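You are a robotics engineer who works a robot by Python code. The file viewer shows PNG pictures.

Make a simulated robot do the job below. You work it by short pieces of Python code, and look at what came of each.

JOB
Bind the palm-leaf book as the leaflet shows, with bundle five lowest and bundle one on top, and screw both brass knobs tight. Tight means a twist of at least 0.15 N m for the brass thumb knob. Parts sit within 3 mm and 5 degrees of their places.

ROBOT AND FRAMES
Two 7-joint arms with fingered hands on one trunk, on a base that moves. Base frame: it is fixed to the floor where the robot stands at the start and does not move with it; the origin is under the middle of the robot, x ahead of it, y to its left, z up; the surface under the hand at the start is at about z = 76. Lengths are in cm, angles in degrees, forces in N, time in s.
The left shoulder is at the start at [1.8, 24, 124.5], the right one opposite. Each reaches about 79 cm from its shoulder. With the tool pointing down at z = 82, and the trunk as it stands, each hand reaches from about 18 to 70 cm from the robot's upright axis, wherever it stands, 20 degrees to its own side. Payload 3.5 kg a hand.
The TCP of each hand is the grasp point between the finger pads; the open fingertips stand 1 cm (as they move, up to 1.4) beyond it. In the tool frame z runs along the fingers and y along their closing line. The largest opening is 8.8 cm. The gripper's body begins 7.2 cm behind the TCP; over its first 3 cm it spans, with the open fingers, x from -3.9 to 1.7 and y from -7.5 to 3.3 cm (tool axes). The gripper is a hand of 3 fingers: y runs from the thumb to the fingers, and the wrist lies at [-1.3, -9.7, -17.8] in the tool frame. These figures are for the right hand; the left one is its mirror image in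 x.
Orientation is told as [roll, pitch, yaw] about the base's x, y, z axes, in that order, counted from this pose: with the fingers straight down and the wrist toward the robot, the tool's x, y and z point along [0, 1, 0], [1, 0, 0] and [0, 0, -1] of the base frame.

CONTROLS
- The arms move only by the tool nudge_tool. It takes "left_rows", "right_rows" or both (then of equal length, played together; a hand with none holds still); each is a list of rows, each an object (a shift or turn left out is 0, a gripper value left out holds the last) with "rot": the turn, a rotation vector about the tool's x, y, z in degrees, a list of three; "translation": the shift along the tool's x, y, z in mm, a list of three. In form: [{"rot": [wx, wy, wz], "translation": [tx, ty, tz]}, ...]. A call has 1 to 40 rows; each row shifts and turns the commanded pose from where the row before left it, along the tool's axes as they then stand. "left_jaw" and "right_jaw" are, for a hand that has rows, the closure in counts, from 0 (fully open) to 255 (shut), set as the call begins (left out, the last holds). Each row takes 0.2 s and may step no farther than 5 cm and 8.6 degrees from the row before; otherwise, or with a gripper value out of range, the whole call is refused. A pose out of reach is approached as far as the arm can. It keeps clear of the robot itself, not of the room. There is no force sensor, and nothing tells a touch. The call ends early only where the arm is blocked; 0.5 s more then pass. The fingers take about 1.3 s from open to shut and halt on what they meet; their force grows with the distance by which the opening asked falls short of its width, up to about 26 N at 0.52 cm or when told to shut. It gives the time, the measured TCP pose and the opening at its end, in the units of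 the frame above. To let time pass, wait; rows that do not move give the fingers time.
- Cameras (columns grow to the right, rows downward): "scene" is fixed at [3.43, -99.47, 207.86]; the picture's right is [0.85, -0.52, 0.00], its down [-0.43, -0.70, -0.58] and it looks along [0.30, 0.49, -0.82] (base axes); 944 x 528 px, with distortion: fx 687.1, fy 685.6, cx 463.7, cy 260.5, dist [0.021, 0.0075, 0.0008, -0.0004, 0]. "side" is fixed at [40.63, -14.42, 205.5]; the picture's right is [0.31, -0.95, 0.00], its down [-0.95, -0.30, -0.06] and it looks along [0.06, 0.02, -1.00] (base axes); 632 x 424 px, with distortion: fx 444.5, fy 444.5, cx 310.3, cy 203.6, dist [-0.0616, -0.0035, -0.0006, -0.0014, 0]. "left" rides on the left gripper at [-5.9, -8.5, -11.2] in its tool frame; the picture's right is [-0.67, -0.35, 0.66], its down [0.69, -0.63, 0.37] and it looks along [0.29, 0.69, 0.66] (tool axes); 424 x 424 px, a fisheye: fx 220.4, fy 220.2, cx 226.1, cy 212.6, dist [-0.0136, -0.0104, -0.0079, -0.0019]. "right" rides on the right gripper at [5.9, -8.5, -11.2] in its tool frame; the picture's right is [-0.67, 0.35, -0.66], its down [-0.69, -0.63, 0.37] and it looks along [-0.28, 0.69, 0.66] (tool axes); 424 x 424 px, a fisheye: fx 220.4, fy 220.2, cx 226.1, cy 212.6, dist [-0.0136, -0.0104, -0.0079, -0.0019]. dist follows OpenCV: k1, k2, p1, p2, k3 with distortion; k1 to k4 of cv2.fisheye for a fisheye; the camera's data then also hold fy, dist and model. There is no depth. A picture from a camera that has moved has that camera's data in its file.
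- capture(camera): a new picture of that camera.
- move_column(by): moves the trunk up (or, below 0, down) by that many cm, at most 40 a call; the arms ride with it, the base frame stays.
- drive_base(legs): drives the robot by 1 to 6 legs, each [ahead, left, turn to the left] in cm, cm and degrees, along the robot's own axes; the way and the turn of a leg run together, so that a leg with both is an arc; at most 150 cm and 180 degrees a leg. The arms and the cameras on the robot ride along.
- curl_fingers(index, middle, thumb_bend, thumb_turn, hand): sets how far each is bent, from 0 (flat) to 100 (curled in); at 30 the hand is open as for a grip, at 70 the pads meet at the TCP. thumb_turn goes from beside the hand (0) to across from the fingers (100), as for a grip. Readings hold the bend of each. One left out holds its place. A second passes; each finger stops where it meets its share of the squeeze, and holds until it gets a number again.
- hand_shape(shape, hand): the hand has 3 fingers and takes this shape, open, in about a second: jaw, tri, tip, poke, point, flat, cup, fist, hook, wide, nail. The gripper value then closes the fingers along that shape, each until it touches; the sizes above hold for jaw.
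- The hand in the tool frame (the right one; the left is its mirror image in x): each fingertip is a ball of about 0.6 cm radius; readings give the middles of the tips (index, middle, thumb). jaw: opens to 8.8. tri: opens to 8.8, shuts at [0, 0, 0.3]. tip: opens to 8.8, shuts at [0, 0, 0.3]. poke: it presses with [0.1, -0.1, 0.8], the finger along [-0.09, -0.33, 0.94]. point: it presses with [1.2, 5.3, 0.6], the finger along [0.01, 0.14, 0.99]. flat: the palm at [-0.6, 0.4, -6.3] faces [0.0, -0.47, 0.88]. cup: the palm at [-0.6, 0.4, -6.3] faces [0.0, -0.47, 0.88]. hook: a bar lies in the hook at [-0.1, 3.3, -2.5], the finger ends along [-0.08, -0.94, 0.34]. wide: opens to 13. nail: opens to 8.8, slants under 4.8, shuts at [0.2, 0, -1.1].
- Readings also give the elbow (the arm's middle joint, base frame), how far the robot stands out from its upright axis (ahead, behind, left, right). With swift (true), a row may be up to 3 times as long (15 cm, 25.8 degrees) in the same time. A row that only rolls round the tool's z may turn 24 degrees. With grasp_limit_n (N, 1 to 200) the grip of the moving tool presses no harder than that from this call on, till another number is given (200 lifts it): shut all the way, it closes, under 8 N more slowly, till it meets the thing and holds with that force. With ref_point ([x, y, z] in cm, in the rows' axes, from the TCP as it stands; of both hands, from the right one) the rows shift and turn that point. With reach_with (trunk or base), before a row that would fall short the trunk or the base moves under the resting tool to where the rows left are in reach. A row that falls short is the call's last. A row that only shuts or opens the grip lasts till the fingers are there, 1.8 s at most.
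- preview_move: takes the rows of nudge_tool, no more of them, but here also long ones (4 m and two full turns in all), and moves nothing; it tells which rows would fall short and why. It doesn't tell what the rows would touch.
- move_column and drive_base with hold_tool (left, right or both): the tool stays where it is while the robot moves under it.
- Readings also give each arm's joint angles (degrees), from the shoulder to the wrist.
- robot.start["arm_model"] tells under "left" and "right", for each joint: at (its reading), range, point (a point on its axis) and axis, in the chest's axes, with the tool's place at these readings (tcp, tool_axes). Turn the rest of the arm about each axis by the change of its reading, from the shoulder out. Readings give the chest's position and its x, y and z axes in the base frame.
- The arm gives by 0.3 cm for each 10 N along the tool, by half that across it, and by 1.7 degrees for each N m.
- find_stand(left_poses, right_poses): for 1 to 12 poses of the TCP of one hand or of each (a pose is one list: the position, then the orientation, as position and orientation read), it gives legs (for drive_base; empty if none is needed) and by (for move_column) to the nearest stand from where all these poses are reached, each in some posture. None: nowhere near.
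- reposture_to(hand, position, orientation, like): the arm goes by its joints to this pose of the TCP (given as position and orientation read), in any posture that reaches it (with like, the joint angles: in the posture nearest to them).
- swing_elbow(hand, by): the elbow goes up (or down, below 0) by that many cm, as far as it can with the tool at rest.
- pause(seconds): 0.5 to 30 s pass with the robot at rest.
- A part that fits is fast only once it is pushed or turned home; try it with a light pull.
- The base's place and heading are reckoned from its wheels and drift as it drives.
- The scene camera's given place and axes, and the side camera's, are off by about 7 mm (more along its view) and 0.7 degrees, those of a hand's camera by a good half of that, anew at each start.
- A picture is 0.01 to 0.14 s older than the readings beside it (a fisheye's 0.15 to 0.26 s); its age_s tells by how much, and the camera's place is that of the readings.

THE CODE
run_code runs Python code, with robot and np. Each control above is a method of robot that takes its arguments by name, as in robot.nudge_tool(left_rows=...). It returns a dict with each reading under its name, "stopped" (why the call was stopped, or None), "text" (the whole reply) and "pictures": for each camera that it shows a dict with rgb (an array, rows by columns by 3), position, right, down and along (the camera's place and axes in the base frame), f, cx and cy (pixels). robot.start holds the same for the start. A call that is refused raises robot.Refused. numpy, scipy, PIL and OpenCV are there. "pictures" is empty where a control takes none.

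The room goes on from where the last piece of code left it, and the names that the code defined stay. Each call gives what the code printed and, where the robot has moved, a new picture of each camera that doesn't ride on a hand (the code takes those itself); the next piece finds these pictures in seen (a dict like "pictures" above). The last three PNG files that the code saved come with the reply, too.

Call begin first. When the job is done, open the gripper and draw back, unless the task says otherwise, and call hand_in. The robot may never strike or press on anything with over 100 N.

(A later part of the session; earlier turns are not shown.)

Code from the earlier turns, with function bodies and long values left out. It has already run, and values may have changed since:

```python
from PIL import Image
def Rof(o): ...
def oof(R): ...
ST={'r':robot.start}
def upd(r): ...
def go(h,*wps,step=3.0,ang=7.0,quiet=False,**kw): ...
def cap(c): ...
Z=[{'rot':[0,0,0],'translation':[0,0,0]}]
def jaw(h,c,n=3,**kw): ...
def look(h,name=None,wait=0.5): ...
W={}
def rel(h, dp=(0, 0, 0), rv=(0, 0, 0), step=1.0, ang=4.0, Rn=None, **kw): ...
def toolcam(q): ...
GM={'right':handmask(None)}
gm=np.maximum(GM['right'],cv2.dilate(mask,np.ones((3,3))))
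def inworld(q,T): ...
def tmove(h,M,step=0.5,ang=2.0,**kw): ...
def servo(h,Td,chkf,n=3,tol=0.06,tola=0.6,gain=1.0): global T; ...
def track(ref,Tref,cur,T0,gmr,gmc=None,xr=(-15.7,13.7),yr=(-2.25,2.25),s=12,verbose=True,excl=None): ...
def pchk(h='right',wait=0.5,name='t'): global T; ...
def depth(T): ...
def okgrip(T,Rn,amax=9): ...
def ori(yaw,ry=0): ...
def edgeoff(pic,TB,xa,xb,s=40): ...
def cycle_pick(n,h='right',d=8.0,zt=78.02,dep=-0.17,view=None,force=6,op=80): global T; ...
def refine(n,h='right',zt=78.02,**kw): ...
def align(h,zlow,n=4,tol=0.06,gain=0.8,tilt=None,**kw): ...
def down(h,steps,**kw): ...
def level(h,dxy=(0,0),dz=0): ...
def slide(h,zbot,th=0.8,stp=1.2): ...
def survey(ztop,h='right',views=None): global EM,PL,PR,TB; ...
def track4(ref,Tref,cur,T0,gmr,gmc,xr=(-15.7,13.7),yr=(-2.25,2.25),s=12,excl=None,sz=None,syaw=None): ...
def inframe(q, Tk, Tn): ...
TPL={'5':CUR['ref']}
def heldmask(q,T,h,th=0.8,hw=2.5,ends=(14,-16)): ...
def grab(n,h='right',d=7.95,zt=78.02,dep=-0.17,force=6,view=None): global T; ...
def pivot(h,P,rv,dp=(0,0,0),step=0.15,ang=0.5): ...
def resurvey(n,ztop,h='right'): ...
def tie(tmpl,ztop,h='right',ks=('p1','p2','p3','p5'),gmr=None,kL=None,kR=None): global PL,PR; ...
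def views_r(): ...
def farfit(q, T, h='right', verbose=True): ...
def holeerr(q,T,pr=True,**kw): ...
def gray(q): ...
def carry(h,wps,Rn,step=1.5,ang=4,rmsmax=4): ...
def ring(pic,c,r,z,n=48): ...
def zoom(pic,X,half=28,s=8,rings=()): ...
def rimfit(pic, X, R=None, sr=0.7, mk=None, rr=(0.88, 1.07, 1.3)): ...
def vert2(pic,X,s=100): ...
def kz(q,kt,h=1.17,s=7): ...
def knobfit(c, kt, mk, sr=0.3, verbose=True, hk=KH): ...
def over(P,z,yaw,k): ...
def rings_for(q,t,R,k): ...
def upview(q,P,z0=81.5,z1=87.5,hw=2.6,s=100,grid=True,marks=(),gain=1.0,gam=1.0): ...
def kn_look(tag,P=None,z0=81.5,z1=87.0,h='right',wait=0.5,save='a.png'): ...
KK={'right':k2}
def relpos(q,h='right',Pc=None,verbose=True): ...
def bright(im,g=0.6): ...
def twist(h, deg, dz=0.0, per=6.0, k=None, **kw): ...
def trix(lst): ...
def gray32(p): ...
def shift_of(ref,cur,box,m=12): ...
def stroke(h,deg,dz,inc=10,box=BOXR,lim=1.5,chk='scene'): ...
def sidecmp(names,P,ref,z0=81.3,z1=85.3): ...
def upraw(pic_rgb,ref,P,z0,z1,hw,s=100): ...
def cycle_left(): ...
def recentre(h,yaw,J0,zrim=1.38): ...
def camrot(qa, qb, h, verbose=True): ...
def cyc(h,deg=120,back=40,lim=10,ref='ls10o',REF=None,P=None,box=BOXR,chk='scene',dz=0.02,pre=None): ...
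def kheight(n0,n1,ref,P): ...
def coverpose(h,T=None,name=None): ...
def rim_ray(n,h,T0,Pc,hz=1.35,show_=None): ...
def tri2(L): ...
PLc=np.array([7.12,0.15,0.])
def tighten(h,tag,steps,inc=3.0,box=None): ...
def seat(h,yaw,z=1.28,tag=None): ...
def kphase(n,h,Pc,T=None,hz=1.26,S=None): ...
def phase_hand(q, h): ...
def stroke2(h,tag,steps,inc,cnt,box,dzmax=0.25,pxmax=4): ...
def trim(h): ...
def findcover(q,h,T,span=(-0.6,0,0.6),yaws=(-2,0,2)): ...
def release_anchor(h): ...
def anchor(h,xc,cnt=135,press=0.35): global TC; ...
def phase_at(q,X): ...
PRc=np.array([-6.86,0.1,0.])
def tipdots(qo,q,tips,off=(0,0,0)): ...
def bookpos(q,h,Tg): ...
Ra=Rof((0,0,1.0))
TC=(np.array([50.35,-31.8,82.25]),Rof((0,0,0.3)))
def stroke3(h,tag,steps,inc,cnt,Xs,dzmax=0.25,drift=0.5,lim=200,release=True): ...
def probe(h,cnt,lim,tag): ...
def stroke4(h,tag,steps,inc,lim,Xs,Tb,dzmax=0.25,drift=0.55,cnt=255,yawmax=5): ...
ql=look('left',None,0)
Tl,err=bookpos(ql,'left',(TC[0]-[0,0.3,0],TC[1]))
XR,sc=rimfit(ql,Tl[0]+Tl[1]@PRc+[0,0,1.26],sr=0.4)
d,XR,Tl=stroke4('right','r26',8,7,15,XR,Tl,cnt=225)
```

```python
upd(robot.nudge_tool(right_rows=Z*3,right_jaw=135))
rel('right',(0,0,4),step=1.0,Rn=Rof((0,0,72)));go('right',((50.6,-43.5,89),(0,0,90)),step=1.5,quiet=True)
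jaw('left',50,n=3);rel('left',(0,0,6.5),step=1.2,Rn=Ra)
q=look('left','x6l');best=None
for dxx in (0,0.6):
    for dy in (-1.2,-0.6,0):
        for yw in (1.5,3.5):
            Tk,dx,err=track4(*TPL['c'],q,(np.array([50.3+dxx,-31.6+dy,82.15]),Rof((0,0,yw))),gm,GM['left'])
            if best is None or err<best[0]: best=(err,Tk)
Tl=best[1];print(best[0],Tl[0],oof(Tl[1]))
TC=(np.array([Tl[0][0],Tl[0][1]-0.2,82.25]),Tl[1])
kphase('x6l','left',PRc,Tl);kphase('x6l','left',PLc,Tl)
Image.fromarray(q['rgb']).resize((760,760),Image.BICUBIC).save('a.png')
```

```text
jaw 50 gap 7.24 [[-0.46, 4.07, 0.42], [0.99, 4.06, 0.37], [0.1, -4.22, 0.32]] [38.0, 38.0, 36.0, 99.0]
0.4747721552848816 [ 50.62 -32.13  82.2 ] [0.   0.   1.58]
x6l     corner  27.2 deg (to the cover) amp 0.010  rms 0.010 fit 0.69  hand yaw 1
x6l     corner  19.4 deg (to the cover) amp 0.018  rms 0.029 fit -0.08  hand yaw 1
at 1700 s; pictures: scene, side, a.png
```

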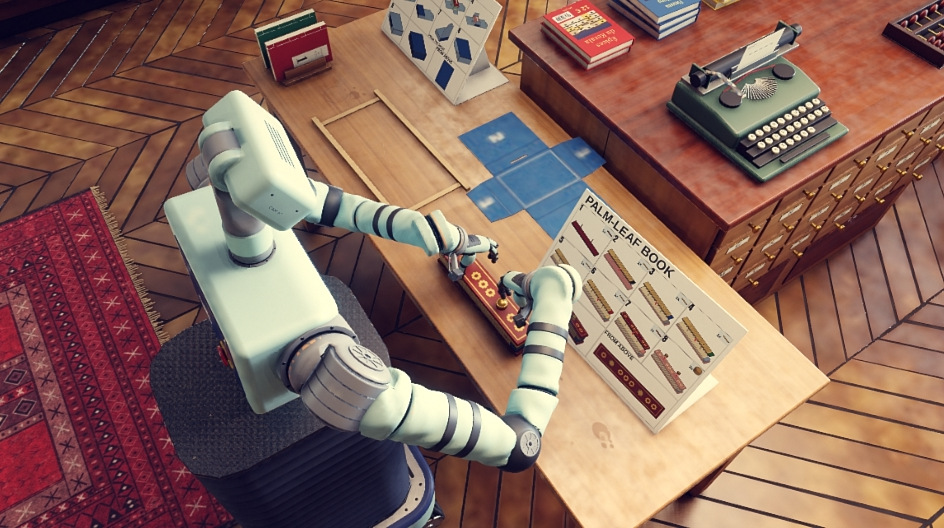

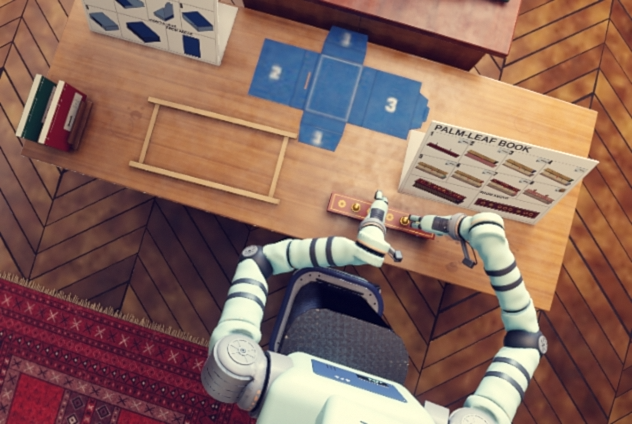

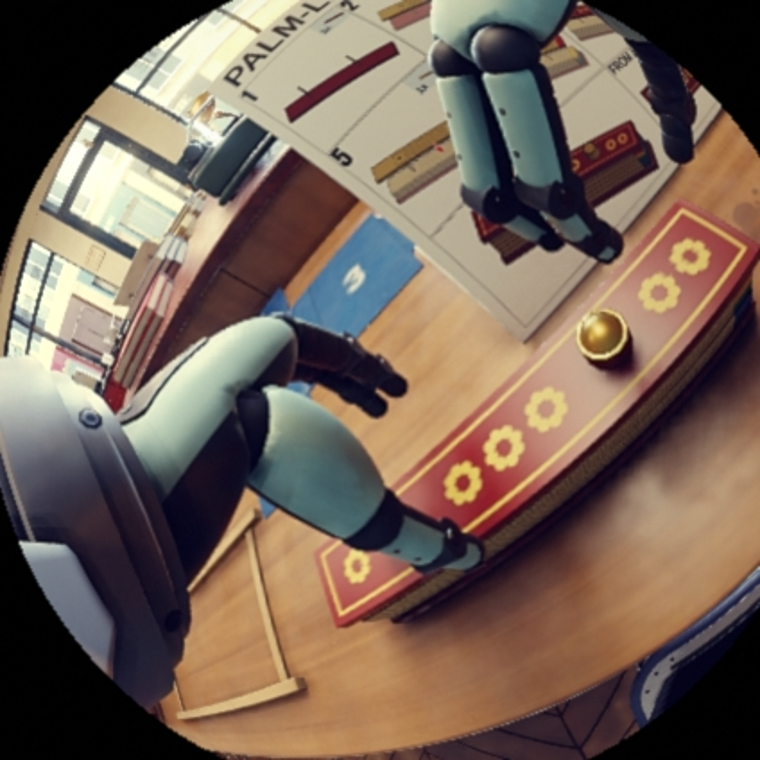

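```python
def press_on(h,xc,depth=0.7,cnt=195):
    jaw(h,cnt,n=5,grasp_limit_n=200)
    for zz in (2.5,1.1):
        q=look(h);Tk,dx,err=track4(*TPL['c'],q,TC,gm,GM[h]);t,R=q['tcp'];k=Tk[1].T@(t-Tk[0]);print('tcp in cover',k.round(2),'%.2f'%err)
        rel(h,Tk[1]@(np.array([xc,0.0,-zz])-k),step=0.8,Rn=R)
    q0=look(h);tot=0;R=q0['tcp'][1];Tk,dx,err=track4(*TPL['c'],q0,TC,gm,GM[h]);k0=Tk[1].T@(q0['tcp'][0]-Tk[0]);print('start',k0.round(2))
    for i in range(8):
        rel(h,(0,0,-0.25),step=0.1,Rn=R);tot+=0.25;q=look(h);Tk,dx,err=track4(*TPL['c'],q,TC,gm,GM[h]);k=Tk[1].T@(q['tcp'][0]-Tk[0])
        give=tot-(k[2]-k0[2]);print('cmd %.2f tcp in cover'%tot,k.round(2),'give %.2f'%give,ST['r'][h+'_fingertips'])
        if give>depth-0.1 or k[2]>-0.3: break
    PRESS[h]=tot;return q,Tk
PRESS={}
ql,Tl=press_on('left',2.7)
Image.fromarray(np.hstack([np.asarray(Image.fromarray(p['rgb']).resize((700,700),Image.BICUBIC)) for p in (cap('right'),ql)])).save('a.png')
```

```text
jaw 195 gap 1.9 [[-0.47, 1.6, 0.37], [0.9, 1.58, 0.41], [0.0, -1.75, 0.29]] [60.0, 60.0, 61.0, 100.0]
tcp in cover [ 1.75 -0.21 -4.56] 0.73
tcp in cover [ 2.7  -0.04 -2.45] 0.67
start [ 2.65  0.01 -1.1 ]
cmd 0.25 tcp in cover [ 2.73  0.06 -1.06] give 0.21 [[-0.47, 1.6, 0.37], [0.9, 1.58, 0.41], [0.0, -1.75, 0.29]]
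cmd 0.50 tcp in cover [ 2.73  0.01 -1.03] give 0.44 [[-0.47, 1.6, 0.37], [0.9, 1.58, 0.41], [0.0, -1.75, 0.29]]
cmd 0.75 tcp in cover [ 2.71 -0.01 -1.01] give 0.67 [[-0.54, 1.73, 0.39], [0.86, 1.62, 0.25], [0.0, -1.75, 0.29]]
at 1710 s; pictures: scene, side, a.png
```

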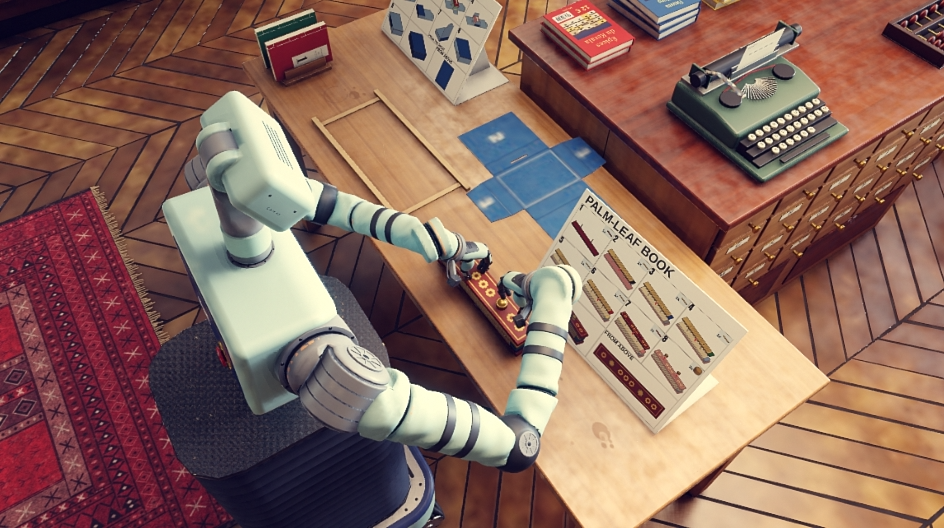

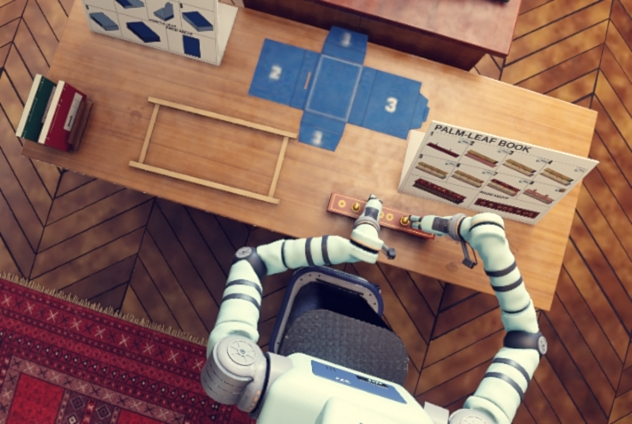

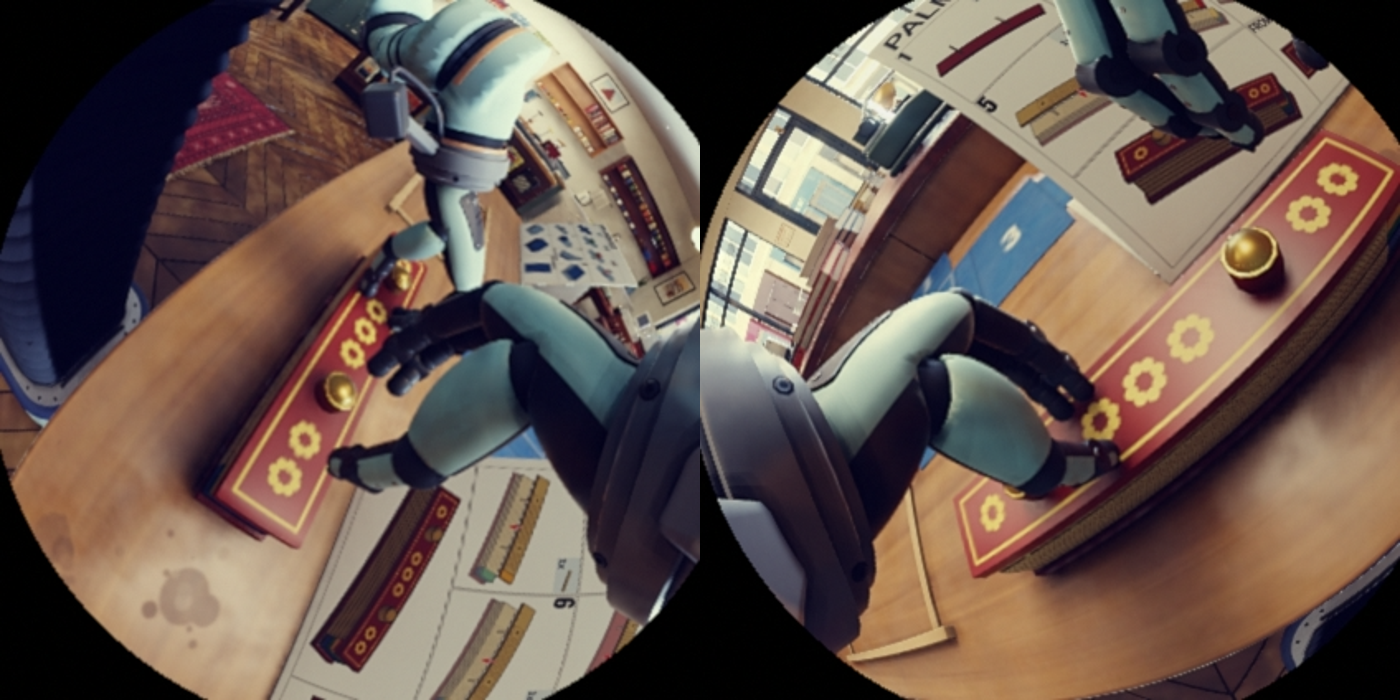

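```python
jaw('right',150,n=3)
q=seat('right',85,1.2,'r27');print(q['tcp'][0],ST['r']['right_position'])
probe('right',212,7,'pc1')
ql=look('left',None,0);Tl,dx,err=track4(*TPL['c'],ql,Tl,gm,GM['left']);XR,sc=rimfit(ql,Tl[0]+Tl[1]@PRc+[0,0,1.26],sr=0.4);print(Tl[0],oof(Tl[1]),err,sc,Tl[1].T@(XR-Tl[0]))
Image.fromarray(bright(np.hstack([kz(W[m],KK['right'],s=5) for m in ['r27','pc1']]+[zoom(ql,XR,50,4)]),0.7)).save('b.png')
```

```text
jaw 150 gap 3.57 [[0.52, 2.43, 0.36], [-0.9, 2.56, 0.43], [-0.01, -2.46, 0.26]] [54.0, 53.0, 54.0, 100.0]
  knob rim - post foot [-0.   -0.06  1.19] cover dx [ 0.08 -0.05 -0.    0.47] err 1.10
  rim-post [-0.06 -0.06  1.26] 0.31 in tool [-0.11 -0.   -0.17]
[ 50.87 -39.28  83.34] [51.03, -39.09, 83.38]
pc1 cnt 212 lim 7 gap 1.85 tips [[0.56, 0.84, 0.2], [-1.0, 1.41, 0.22], [0.29, -1.01, 0.01]] dist 2.13 bend [70.0, 63.0, 62.0, 100.0] hand moved [0.07 0.1  0.79]
[ 50.76 -32.02  82.1 ] [ 0.    0.   -0.31] 1.281939148902893 -0.1192073 [-6.88  0.25 -1.26]
at 1722 s; pictures: scene, side, b.png
```

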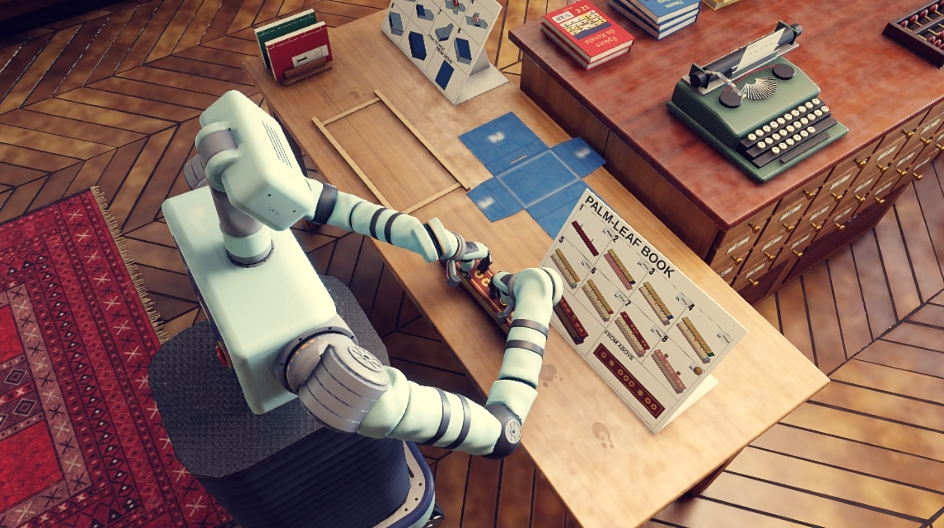

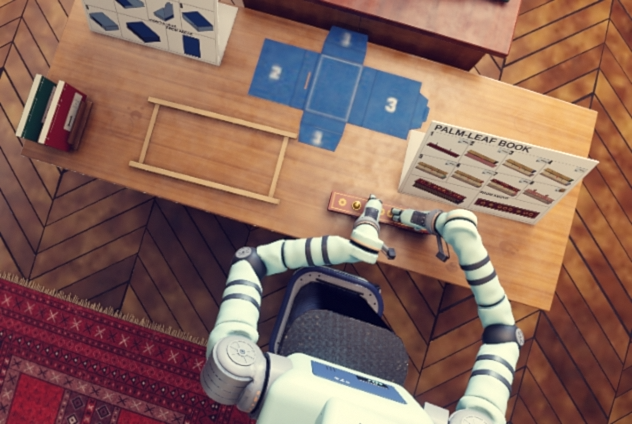

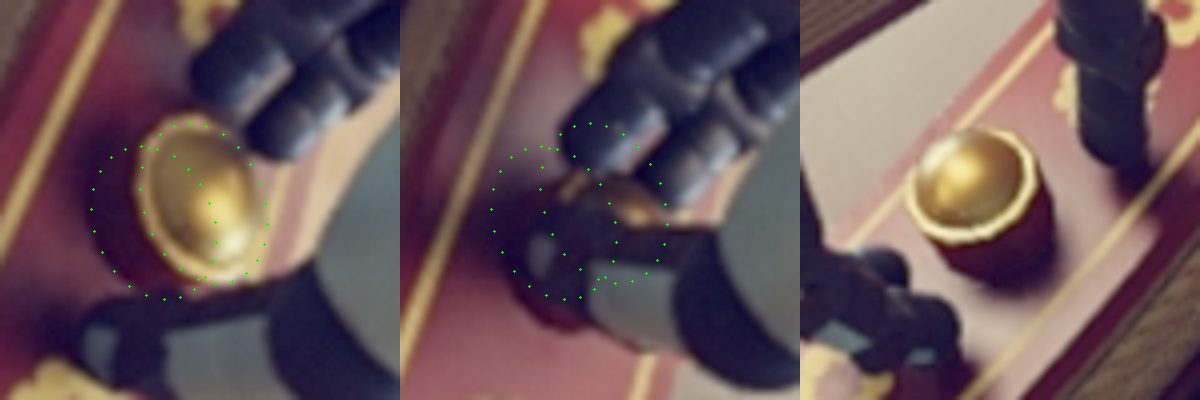

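```python
upd(robot.nudge_tool(right_rows=[{'translation':[0,0,-10]}]*4,left_rows=[{'translation':[0,0,-12]}]*4,right_jaw=135))
go('right',((50.6,-43.5,89),(0,0,85)),step=1.5,quiet=True)
def findbook(q,h,T):
    best=None;y0=oof(T[1])[2]
    for dxx in (-0.6,0,0.6):
        for dy in (-0.7,0,0.7):
            for yw in (-2,2):
                Tk,dx,err=track4(*TPL['c'],q,(T[0]+[dxx,dy,0],Rof((0,0,y0+yw))),gm,GM[h],s=6)
                if best is None or err<best[0]: best=(err,Tk)
    Tk,dx,err=track4(*TPL['c'],q,best[1],gm,GM[h]);print(h,'book',Tk[0].round(2),'yaw %.2f err %.2f'%(oof(Tk[1])[2],err));return Tk
ql=look('left','x7l');Tl=findbook(ql,'left',TC);qr=look('right','x7r',0);Tr=findbook(qr,'right',TC)
kphase('x7l','left',PRc,Tl);kphase('x7r','right',PRc,Tr)
Image.fromarray(np.hstack([np.asarray(Image.fromarray(p['rgb']).resize((700,700),Image.BICUBIC)) for p in (qr,ql)])).save('a.png')
Image.fromarray(np.hstack([np.asarray(Image.fromarray(W[n]['rgb']).resize((500,500),Image.BICUBIC)) for n in ('r27','pc1')])).save('b.png')
```

```text
left book [ 51.42 -32.1   82.09] yaw 3.62 err 0.73
right book [ 51.62 -32.36  82.17] yaw 3.77 err 0.99
x7l     corner  28.3 deg (to the cover) amp 0.009  rms 0.010 fit 0.67  hand yaw 1
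x7r     corner   4.7 deg (to the cover) amp 0.003  rms 0.012 fit 0.37  hand yaw 85
at 1726 s; pictures: scene, side, a.png, b.png
```

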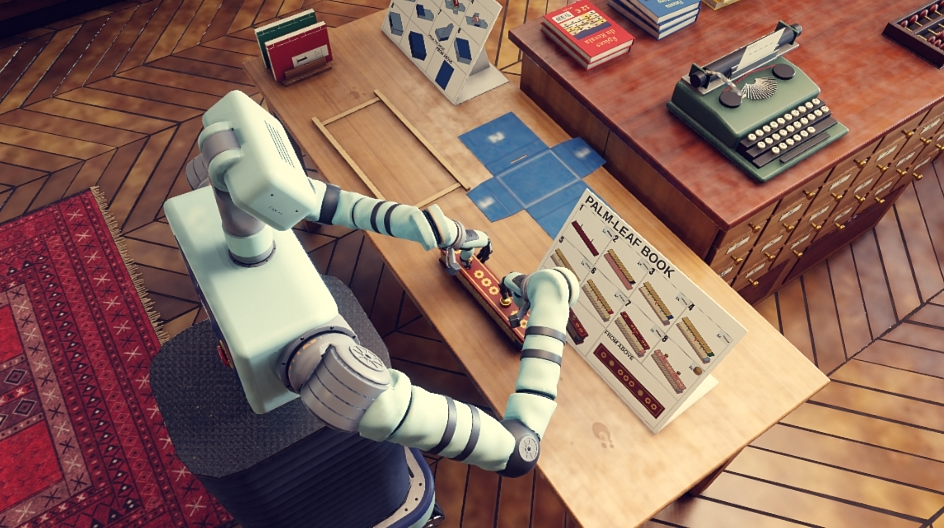

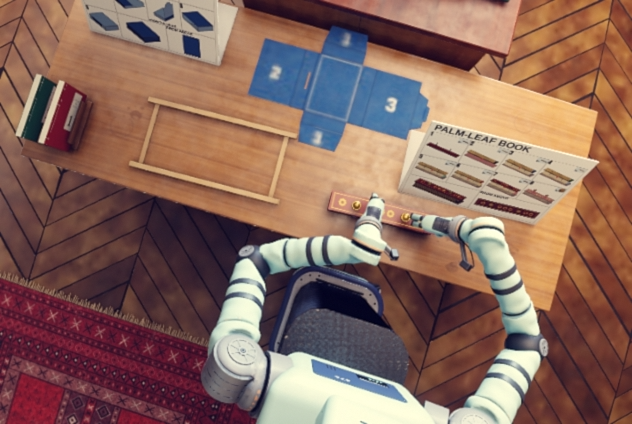

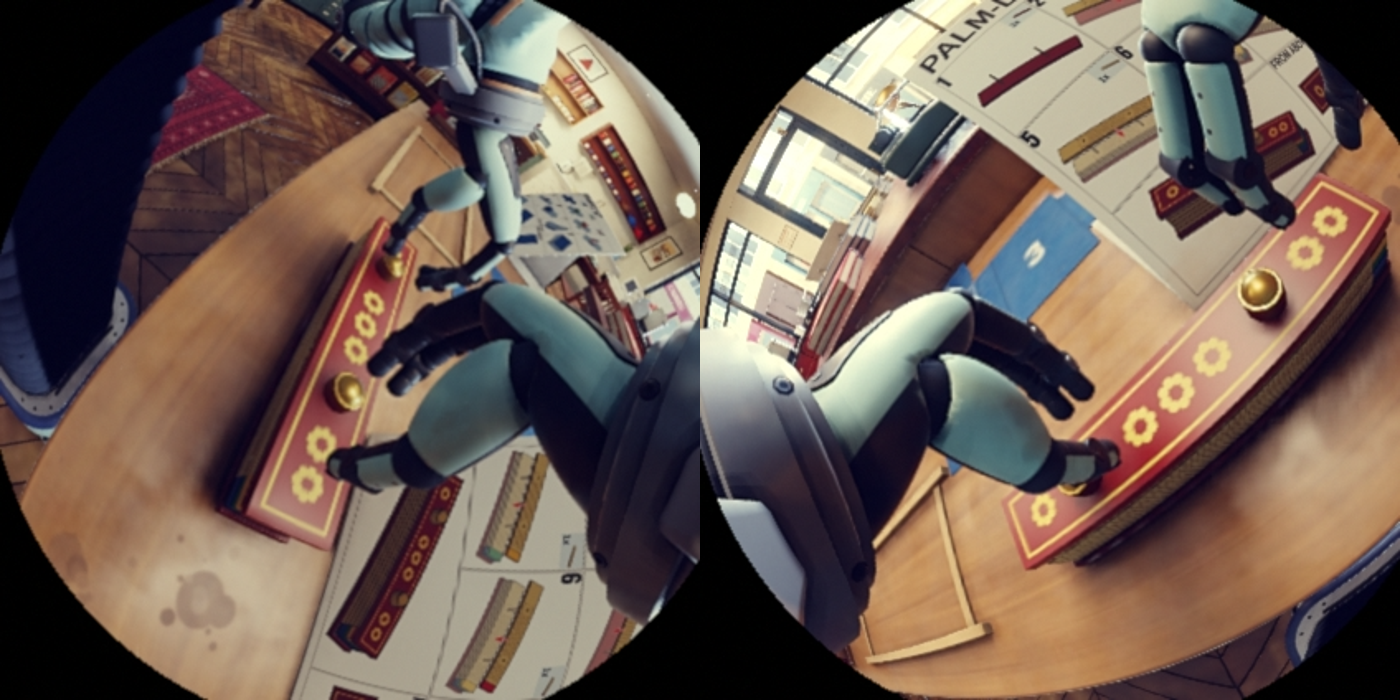

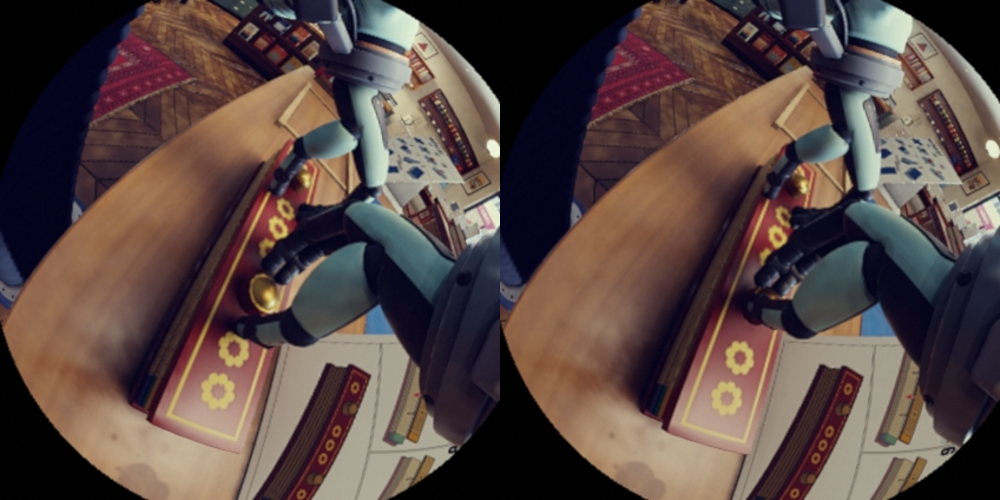

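```python
TC=(np.array([Tr[0][0]-0.05,Tr[0][1],82.25]),Tl[1]);PRc=np.array([-6.86,0.08,0.])
jaw('right',150,n=3)
q=seat('right',85,1.22,'r28');print(q['tcp'][0],ST['r']['right_position'])
ql=look('left',None,0);Tl,dx,err=track4(*TPL['c'],ql,Tl,gm,GM['left']);XR,sc=rimfit(ql,Tl[0]+Tl[1]@PRc+[0,0,1.26],sr=0.4);print(Tl[0],oof(Tl[1]),err,sc,Tl[1].T@(XR-Tl[0]))
d,XR,Tl=stroke4('right','r28',5,4,22,XR,Tl,cnt=225,drift=0.3,yawmax=3)
```

```text
jaw 150 gap 3.67 [[0.47, 2.39, 0.33], [-0.9, 2.38, 0.26], [-0.04, -2.53, 0.39]] [54.0, 53.0, 53.0, 100.0]
  knob rim - post foot [0.02 0.04 1.28] cover dx [0.08 0.12 0.04 0.14] err 0.94
  rim-post [-0.05 -0.04  1.26] 0.30 in tool [-0.1  -0.08 -0.08]
  knob rim - post foot [-0.04 -0.07  1.31] cover dx [ 0.07  0.16 -0.1   0.09] err 0.93
  rim-post [-0.03 -0.04  1.26] 0.35 in tool [-0.18  0.03 -0.05]
[ 51.95 -39.1   83.36] [51.95, -39.11, 83.4]
[ 51.43 -32.08  82.1 ] [0.  0.  3.6] 1.0389677286148071 0.66355145 [-6.91  0.02 -1.26]
open | knob on book   0.0 (corner 28.0 amp 0.012 fit 0.70) moved [0. 0.] book yaw 0.0
first touch dist 3.12 [61.0, 63.0, 61.0, 100.0]
  0 lag  0.06 dz -0.02 dist 2.92 x [ 0.52 -1.05  0.09] | knob on book  -1.5 (corner 29.5 amp 0.007 fit 0.60) moved [0.02 0.01] book yaw 0.0
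  4 lag  0.24 dz  0.09 dist 2.83 x [ 0.46 -1.05 -0.15] | knob on book   0.9 (corner 27.1 amp 0.008 fit 0.59) moved [0.11 0.01] book yaw 0.0
  8 lag  0.63 dz  0.09 dist 2.75 x [ 0.46 -1.04 -0.21] | knob on book   0.1 (corner 27.8 amp 0.008 fit 0.59) moved [0.14 0.01] book yaw 0.0
 12 lag  0.30 dz -0.02 dist 2.80 x [ 0.46 -1.04 -0.24] | knob on book  -0.5 (corner 28.4 amp 0.010 fit 0.58) moved [0.16 0.01] book yaw 0.0
 16 lag  0.58 dz -0.02 dist 2.81 x [ 0.31 -0.75 -0.02] | knob on book   3.0 (corner 25.0 amp 0.009 fit 0.60) moved [0.01 0.01] book yaw 0.0
 20 lag  0.35 dz  0.15 dist 2.88 x [ 0.43 -1.06 -0.14] | knob on book  -0.9 (corner 28.9 amp 0.005 fit 0.61) moved [-0.01 -0.01] book yaw -0.0
  hand moved: rot [-0.05  0.   -0.16] shift [-0.02  0.09 -0.  ] n 320 med res 0.10
open | knob on book   1.1 (corner 26.9 amp 0.013 fit 0.65) moved [0.01 0.01] book yaw 0.0
at 1747 s; pictures: scene, side, b.png
```

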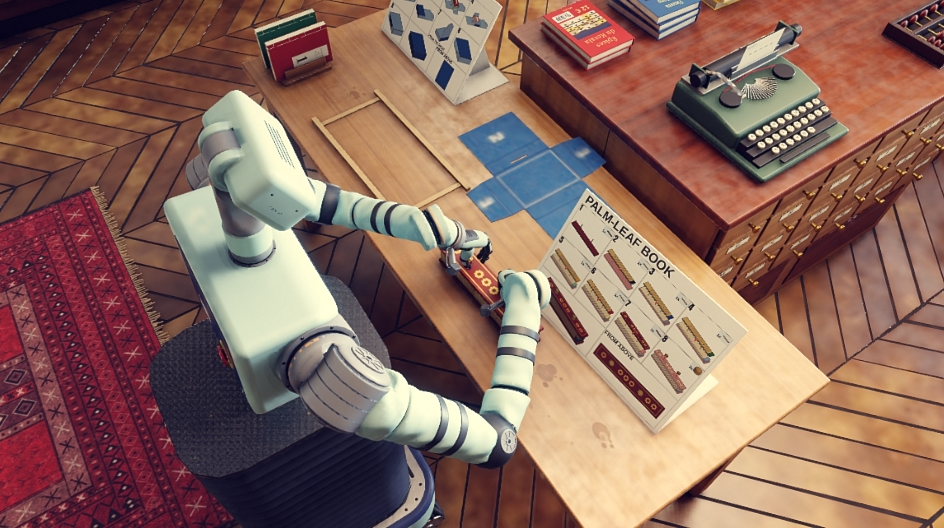

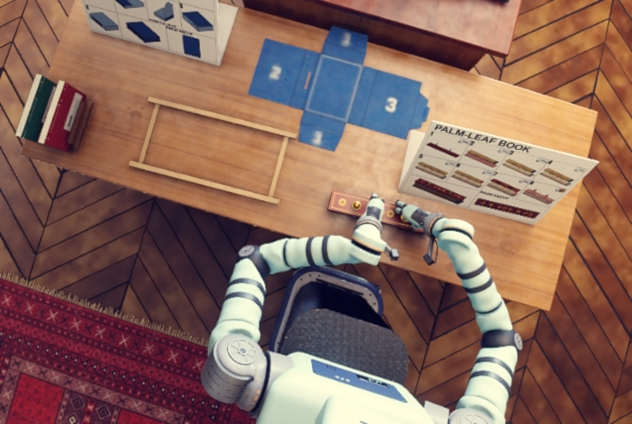

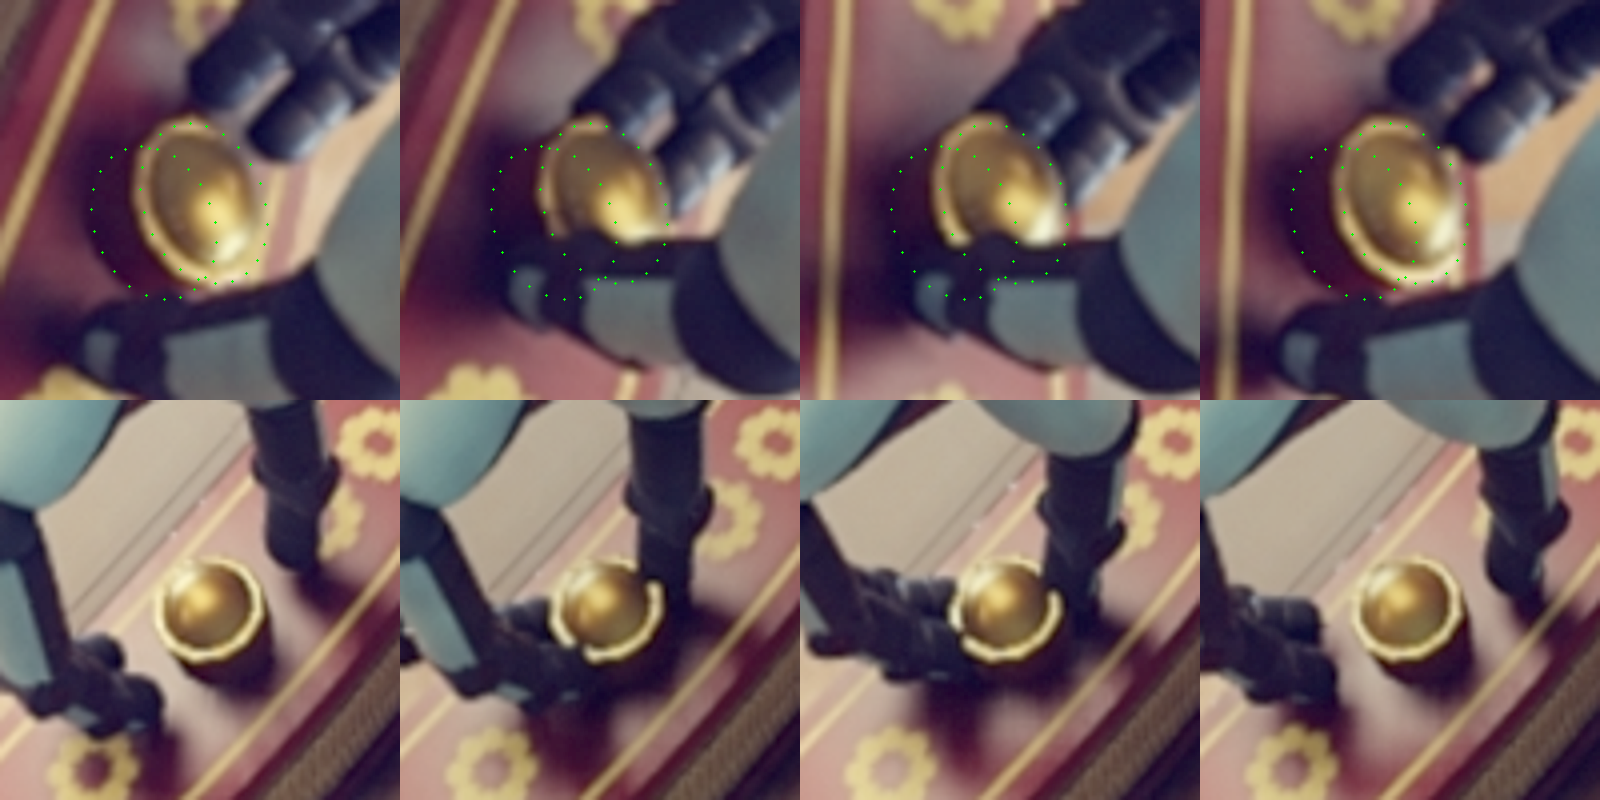

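```python
def sidemeas(o,n,S):
    qo=look(o,n,0);Tl,dx,err=track4(*TPL['c'],qo,S['T'],gm,GM[o]);X,sc=rimfit(qo,Tl[0]+Tl[1]@S['P']+[0,0,1.24],sr=0.35);ph,amp=phase_at(qo,X)
    yw=oof(Tl[1])[2];ph=(ph-yw)%30;S['T']=Tl;S['X']=X
    d=0 if S.get('ph') is None else -((ph-S['ph']+24)%30-24);S['ph']=ph;S['tot']=S.get('tot',0)+d
    print('   %s: knob +%.1f (total %.1f; corner %.1f amp %.3f fit %.2f) at %s book yaw %.2f'%(n,d,S['tot'],ph,amp,sc,X[:2].round(2),yw));return d
def brisk(h,tag,deg,S,lim=200,cnt=255,per=8):
    o='left' if h=='right' else 'right';N=lambda **k:upd(robot.nudge_tool(**k))
    qs=look(h,tag+'_S');zs=qs['tcp'][0][2]
    N(**{h+'_rows':Z*2,h+'_jaw':175},grasp_limit_n=7);N(**{h+'_rows':Z*5,h+'_jaw':212})
    tp=np.array(ST['r'][h+'_fingertips']);d0=tp[:2,1].mean()-tp[2,1];ok=2.75<d0<3.26 and ST['r'][h+'_position'][2]-zs<0.35
    if ok:
        N(**{h+'_rows':Z*4,h+'_jaw':cnt},grasp_limit_n=lim);q=look(h,tag+'_0',0);tp=np.array(ST['r'][h+'_fingertips']);d1=tp[:2,1].mean()-tp[2,1]
        print('squeeze: dist %.2f -> %.2f gap'%(d0,d1),ST['r'][h+'_finger_gap'],'dz %.2f'%(q['tcp'][0][2]-zs),tp.tolist(),ST['r'][h+'_bend'])
        ok=d1>2.3 and q['tcp'][0][2]-zs<0.3
    else: print('bad first touch',d0);look(h,tag+'_0',0)
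    if ok: twist(h,deg,0,per=per)
    qa=look(h,tag+'_A',0);tp=np.array(ST['r'][h+'_fingertips']);print('twisted' if ok else 'NOT twisted','dz %.2f'%(qa['tcp'][0][2]-zs),tp.tolist())
    qa2=look(h,tag+'_A2',0.5)
    N(**{h+'_rows':Z*4,h+'_jaw':150});qb=look(h,tag+'_B');camrot(qa,qb,h);camrot(qa2,qb,h);d=sidemeas(o,tag+'_Bo',S)
    Image.fromarray(bright(np.hstack([kz(W[tag+m],KK[h],s=5) for m in ('_S','_0','_A2','_B')]),0.7)).save('b.png')
    return ok,d
SR={'T':Tl,'P':PRc};sidemeas('left','r29_So',SR)
twist('right',-20,0,per=7);trim('right');print(ST['r']['right_position'],ST['r']['right_orientation'])
ok,d=brisk('right','r29',24,SR)
```

```text
r29_So: knob +0.0 (total 0.0; corner 26.9 amp 0.013 fit 0.65) at [ 51.9  -38.97] book yaw 3.62
trim [-0.03  0.02  0.07] 0.34 d [-0.07 -0.06  1.33]
[52.01, -39.05, 83.38] [0.3, 0.1, 85.2]
squeeze: dist 3.15 -> 2.75 gap 1.55 dz -0.03 [[0.61, 1.28, 0.34], [-0.99, 1.26, 0.37], [0.05, -1.48, 0.19]] [64.0, 64.0, 61.0, 100.0]
twisted dz 0.03 [[0.57, 1.24, 0.16], [-0.85, 1.51, 0.26], [-0.52, -1.41, 0.1]]
  hand moved: rot [-0.03 -0.12 -1.32] shift [0.09 0.04 0.03] n 309 med res 0.27
  hand moved: rot [-0.07  0.01 -0.13] shift [ 0.1  -0.1  -0.02] n 303 med res 0.16
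   r29_Bo: knob +3.6 (total 3.6; corner 23.2 amp 0.012 fit 0.64) at [ 51.94 -38.97] book yaw 3.72
at 1758 s; pictures: scene, side, b.png
```

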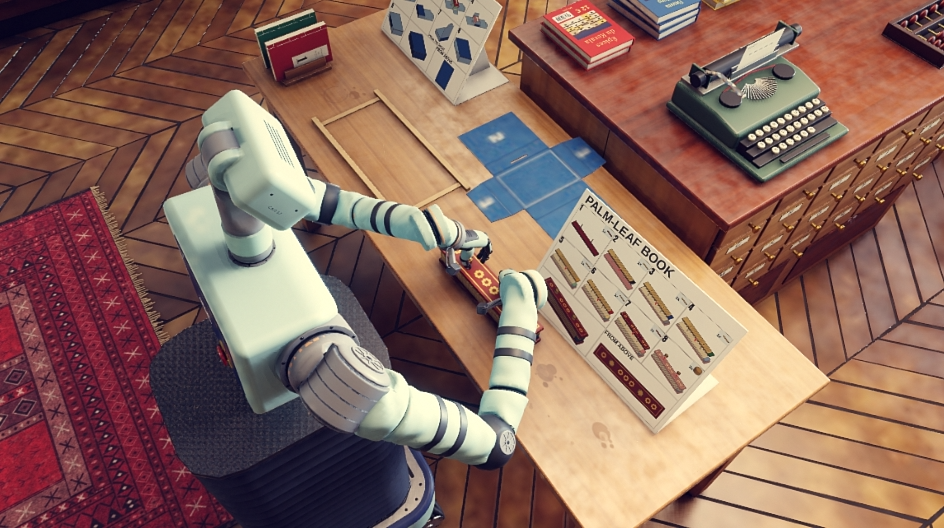

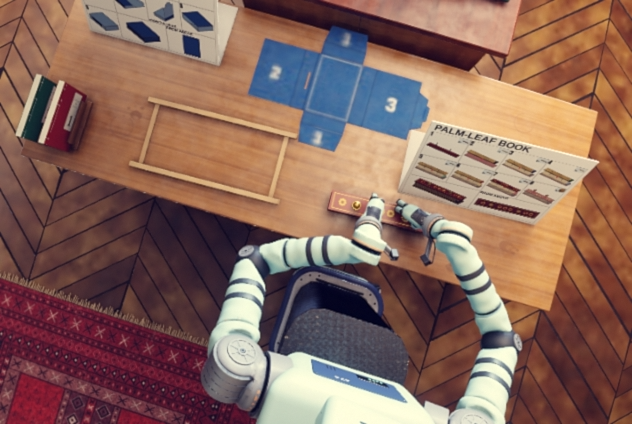

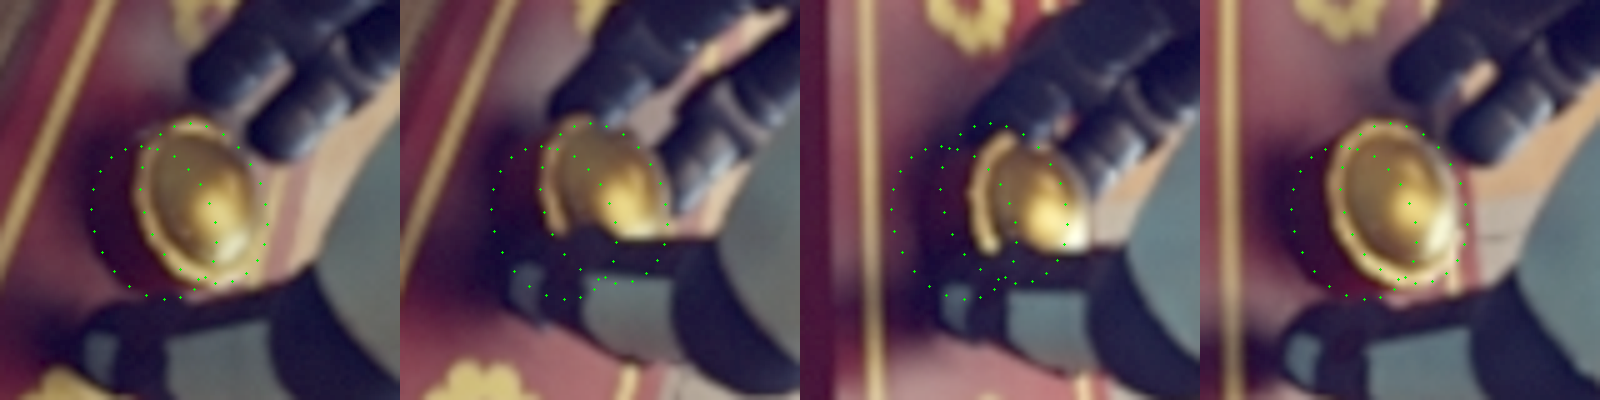

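```python
print(W['r29_A2']['read'],ST['r']['right_bend'])
rel('right',(0,0,4),step=1.0,Rn=Rof((0,0,61)))
for kw in [dict(index=61,middle=61,thumb_bend=61,thumb_turn=100),dict(thumb_turn=90),dict(thumb_turn=80),dict(thumb_turn=65),dict(thumb_turn=50),dict(thumb_turn=100)]:
    r=upd(robot.curl_fingers(hand='right',**kw));print(kw,r['right_fingertips'],r['right_bend'],r['right_finger_gap'],r['right_shape'])
for sh in ('tri','tip','nail','jaw'):
    r=upd(robot.hand_shape(shape=sh,hand='right'));r=upd(robot.nudge_tool(right_rows=Z*5,right_jaw=190));print(sh,r['right_fingertips'],r['right_bend'],r['right_finger_gap'])
    look('right','sh_'+sh,0)
jaw('right',150)
Image.fromarray(bright(np.hstack([zoom(toolcam(W['sh_'+s]),np.array([0,0,-1.]),65,3) for s in ('tri','tip','nail','jaw')]),0.7)).save('b.png')
```

```text
(array([ 51.94, -38.97,  83.43]), array([[-0.88,  0.48, -0.  ],
       [ 0.48,  0.88, -0.  ],
       [ 0.  , -0.  , -1.  ]])) [54.0, 54.0, 51.0, 100.0]
{'index': 61, 'middle': 61, 'thumb_bend': 61, 'thumb_turn': 100} [[0.52, 1.63, 0.36], [-0.99, 1.63, 0.35], [-0.01, -1.7, 0.21]] [61.0, 61.0, 60.0, 100.0] 1.84 fingers
{'thumb_turn': 90} [[0.52, 1.63, 0.36], [-0.99, 1.63, 0.35], [1.15, -1.77, 0.27]] [61.0, 61.0, 62.0, 94.0] 1.95 fingers
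{'thumb_turn': 80} [[0.52, 1.63, 0.36], [-0.99, 1.63, 0.35], [2.17, -1.9, 0.1]] [61.0, 61.0, 61.0, 84.0] 2.35 fingers
{'thumb_turn': 65} [[0.52, 1.63, 0.36], [-0.99, 1.63, 0.35], [3.72, -1.85, -0.27]] [61.0, 61.0, 62.0, 70.0] 3.24 fingers
{'thumb_turn': 50} [[0.52, 1.63, 0.36], [-0.99, 1.63, 0.35], [5.33, -1.57, -1.11]] [61.0, 61.0, 62.0, 54.0] 4.37 fingers
{'thumb_turn': 100} [[0.52, 1.63, 0.36], [-0.99, 1.63, 0.35], [0.27, -1.66, 0.37]] [61.0, 61.0, 60.0, 99.0] 1.84 fingers
tri [[0.85, 1.72, 0.35], [-0.68, 1.73, 0.43], [0.01, -1.8, 0.34]] [60.0, 59.0, 61.0, 100.0] 2.12
tip [[-0.01, 1.67, 0.37], [-0.74, -0.21, -3.82], [0.04, -1.77, 0.26]] [59.0, 93.0, 61.0, 100.0] 2.09
nail [[0.16, 1.71, -0.95], [-0.71, -0.34, -4.01], [0.13, -1.8, -1.08]] [71.0, 93.0, 50.0, 100.0] 2.16
jaw [[0.46, 1.77, 0.39], [-0.85, 1.68, 0.25], [0.06, -1.78, 0.22]] [59.0, 60.0, 59.0, 100.0] 2.31
jaw 150 gap 3.62 [[0.52, 2.38, 0.33], [-0.83, 2.48, 0.36], [-0.01, -2.55, 0.29]] [53.0, 53.0, 53.0, 100.0]
at 1779 s; pictures: scene, side, b.png
```

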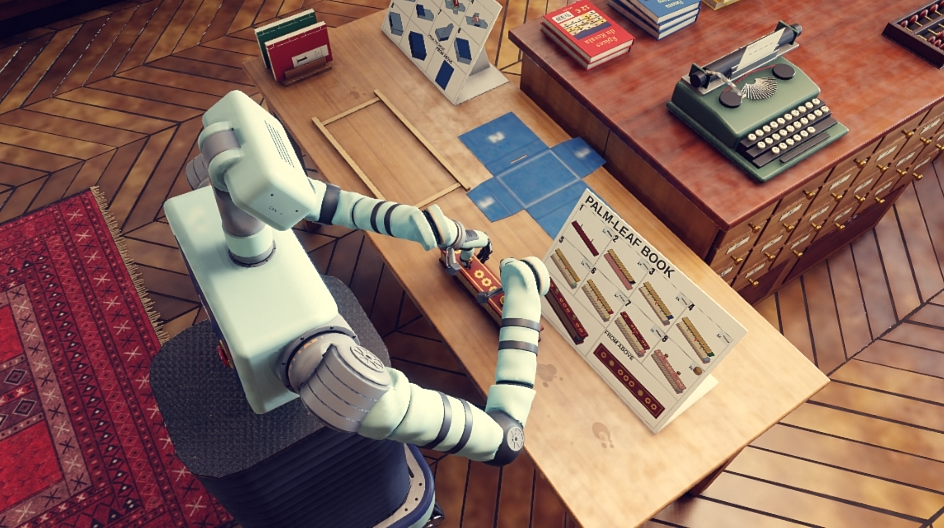

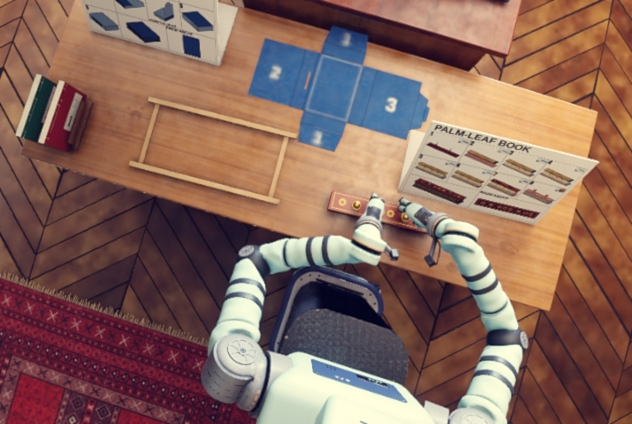

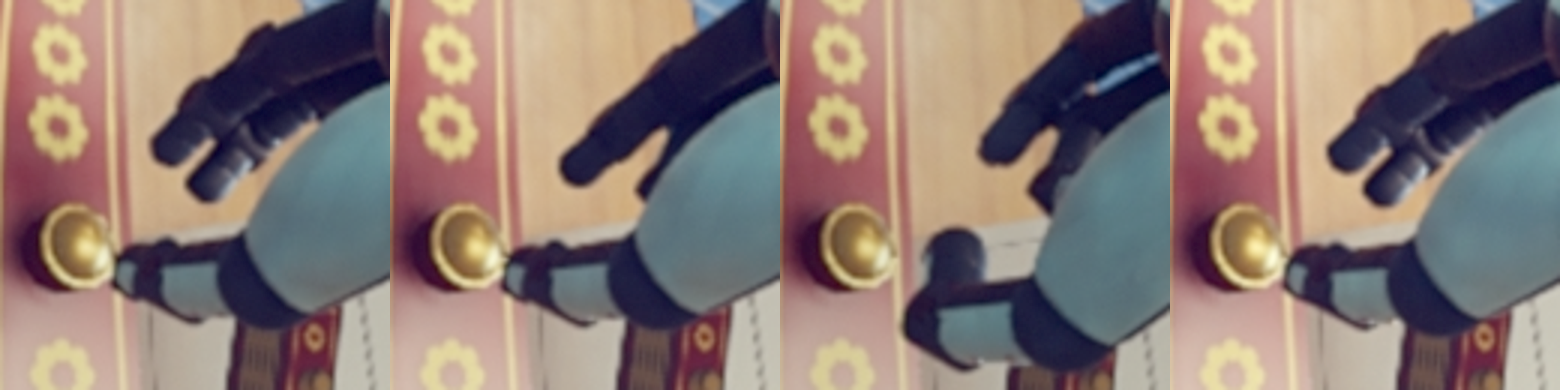

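```python
go('left',((50.5,-22,90),(0,0,-25)),((49,-14,92),(0,0,-60)),step=2,quiet=True)
Tr=findbook(look('right'),'right',TC);TC=(np.array([Tr[0][0],Tr[0][1],82.25]),Tr[1])
q=seat('right',15,1.22,'c1');print(q['tcp'][0],ST['r']['right_position'])
p0=kphase('c1','right',PRc)
def state(h,tag,qref):
    q=look(h,tag,0.5);r=ST['r'];tp=np.array(r[h+'_fingertips']);x=camrot(qref,q,h,verbose=False);k=phase_hand(q,h)
    print('%-8s'%tag,'dist %.2f'%(tp[:2,1].mean()-tp[2,1]),tp.tolist(),r[h+'_bend'],'hand rot',x[:3].round(2),'shift',x[3:].round(2),'knob',k[3][:2].round(2),'corner %.1f (%.3f)'%(k[0],k[2]))
    return tp,x
N=lambda **k:upd(robot.nudge_tool(**k))
qref=W['c1']
N(right_rows=Z*2,right_jaw=175,grasp_limit_n=7);N(right_rows=Z*5,right_jaw=212);state('right','c1_7',qref)
N(right_rows=Z*4,right_jaw=255,grasp_limit_n=20);tp,x=state('right','c1_20',qref)
names=['c1','c1_20']
if x[5]<0.25:
    upd(robot.curl_fingers(hand='right',thumb_turn=97));tp,x=state('right','c1_t97',qref);names.append('c1_t97')
Image.fromarray(bright(np.hstack([kz(W[m],KK['right'],s=5) for m in names]),0.7)).save('b.png')
```

```text
right book [ 51.58 -32.25  82.35] yaw 3.65 err 0.82
  knob rim - post foot [0.01 0.02 1.17] cover dx [ 0.12 -0.15 -0.08 -0.07] err 0.78
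  rim-post [-0.18 -0.1   1.26] 0.45 in tool [-0.24 -0.22 -0.19]
  knob rim - post foot [-0.16 -0.04  1.16] cover dx [ 0.05 -0.1   0.03  0.05] err 0.80
  rim-post [-0.18 -0.09  1.26] 0.50 in tool [-0.21 -0.03 -0.2 ]
[ 51.94 -39.07  83.34] [51.81, -39.2, 83.25]
c1      corner  24.6 deg (to the cover) amp 0.005  rms 0.012 fit 0.50  hand yaw 15
c1_7     dist 3.08 [[0.43, 1.59, 0.3], [-0.89, 1.43, 0.14], [0.01, -1.57, 0.17]] [61.0, 63.0, 60.0, 100.0] hand rot [0.03 0.   0.02] shift [-0.06  0.   -0.01] knob [-0.28  0.1 ] corner 26.1 (0.007)
c1_20    dist 2.89 [[0.52, 1.5, 0.3], [-0.98, 1.42, 0.27], [0.07, -1.43, 0.21]] [62.0, 64.0, 62.0, 100.0] hand rot [ 0.01 -0.03 -0.01] shift [-0.07 -0.02 -0.  ] knob [-0.18  0.15] corner 4.8 (0.001)
c1_t97   dist 2.83 [[0.56, 1.65, 0.24], [-0.93, 1.26, 0.34], [0.37, -1.38, 0.18]] [61.0, 65.0, 62.0, 99.0] hand rot [-0.03  0.25  0.2 ] shift [-0.02 -0.14 -0.03] knob [-0.09 -0.01] corner 24.2 (0.008)
at 1796 s; pictures: scene, side, b.png
```

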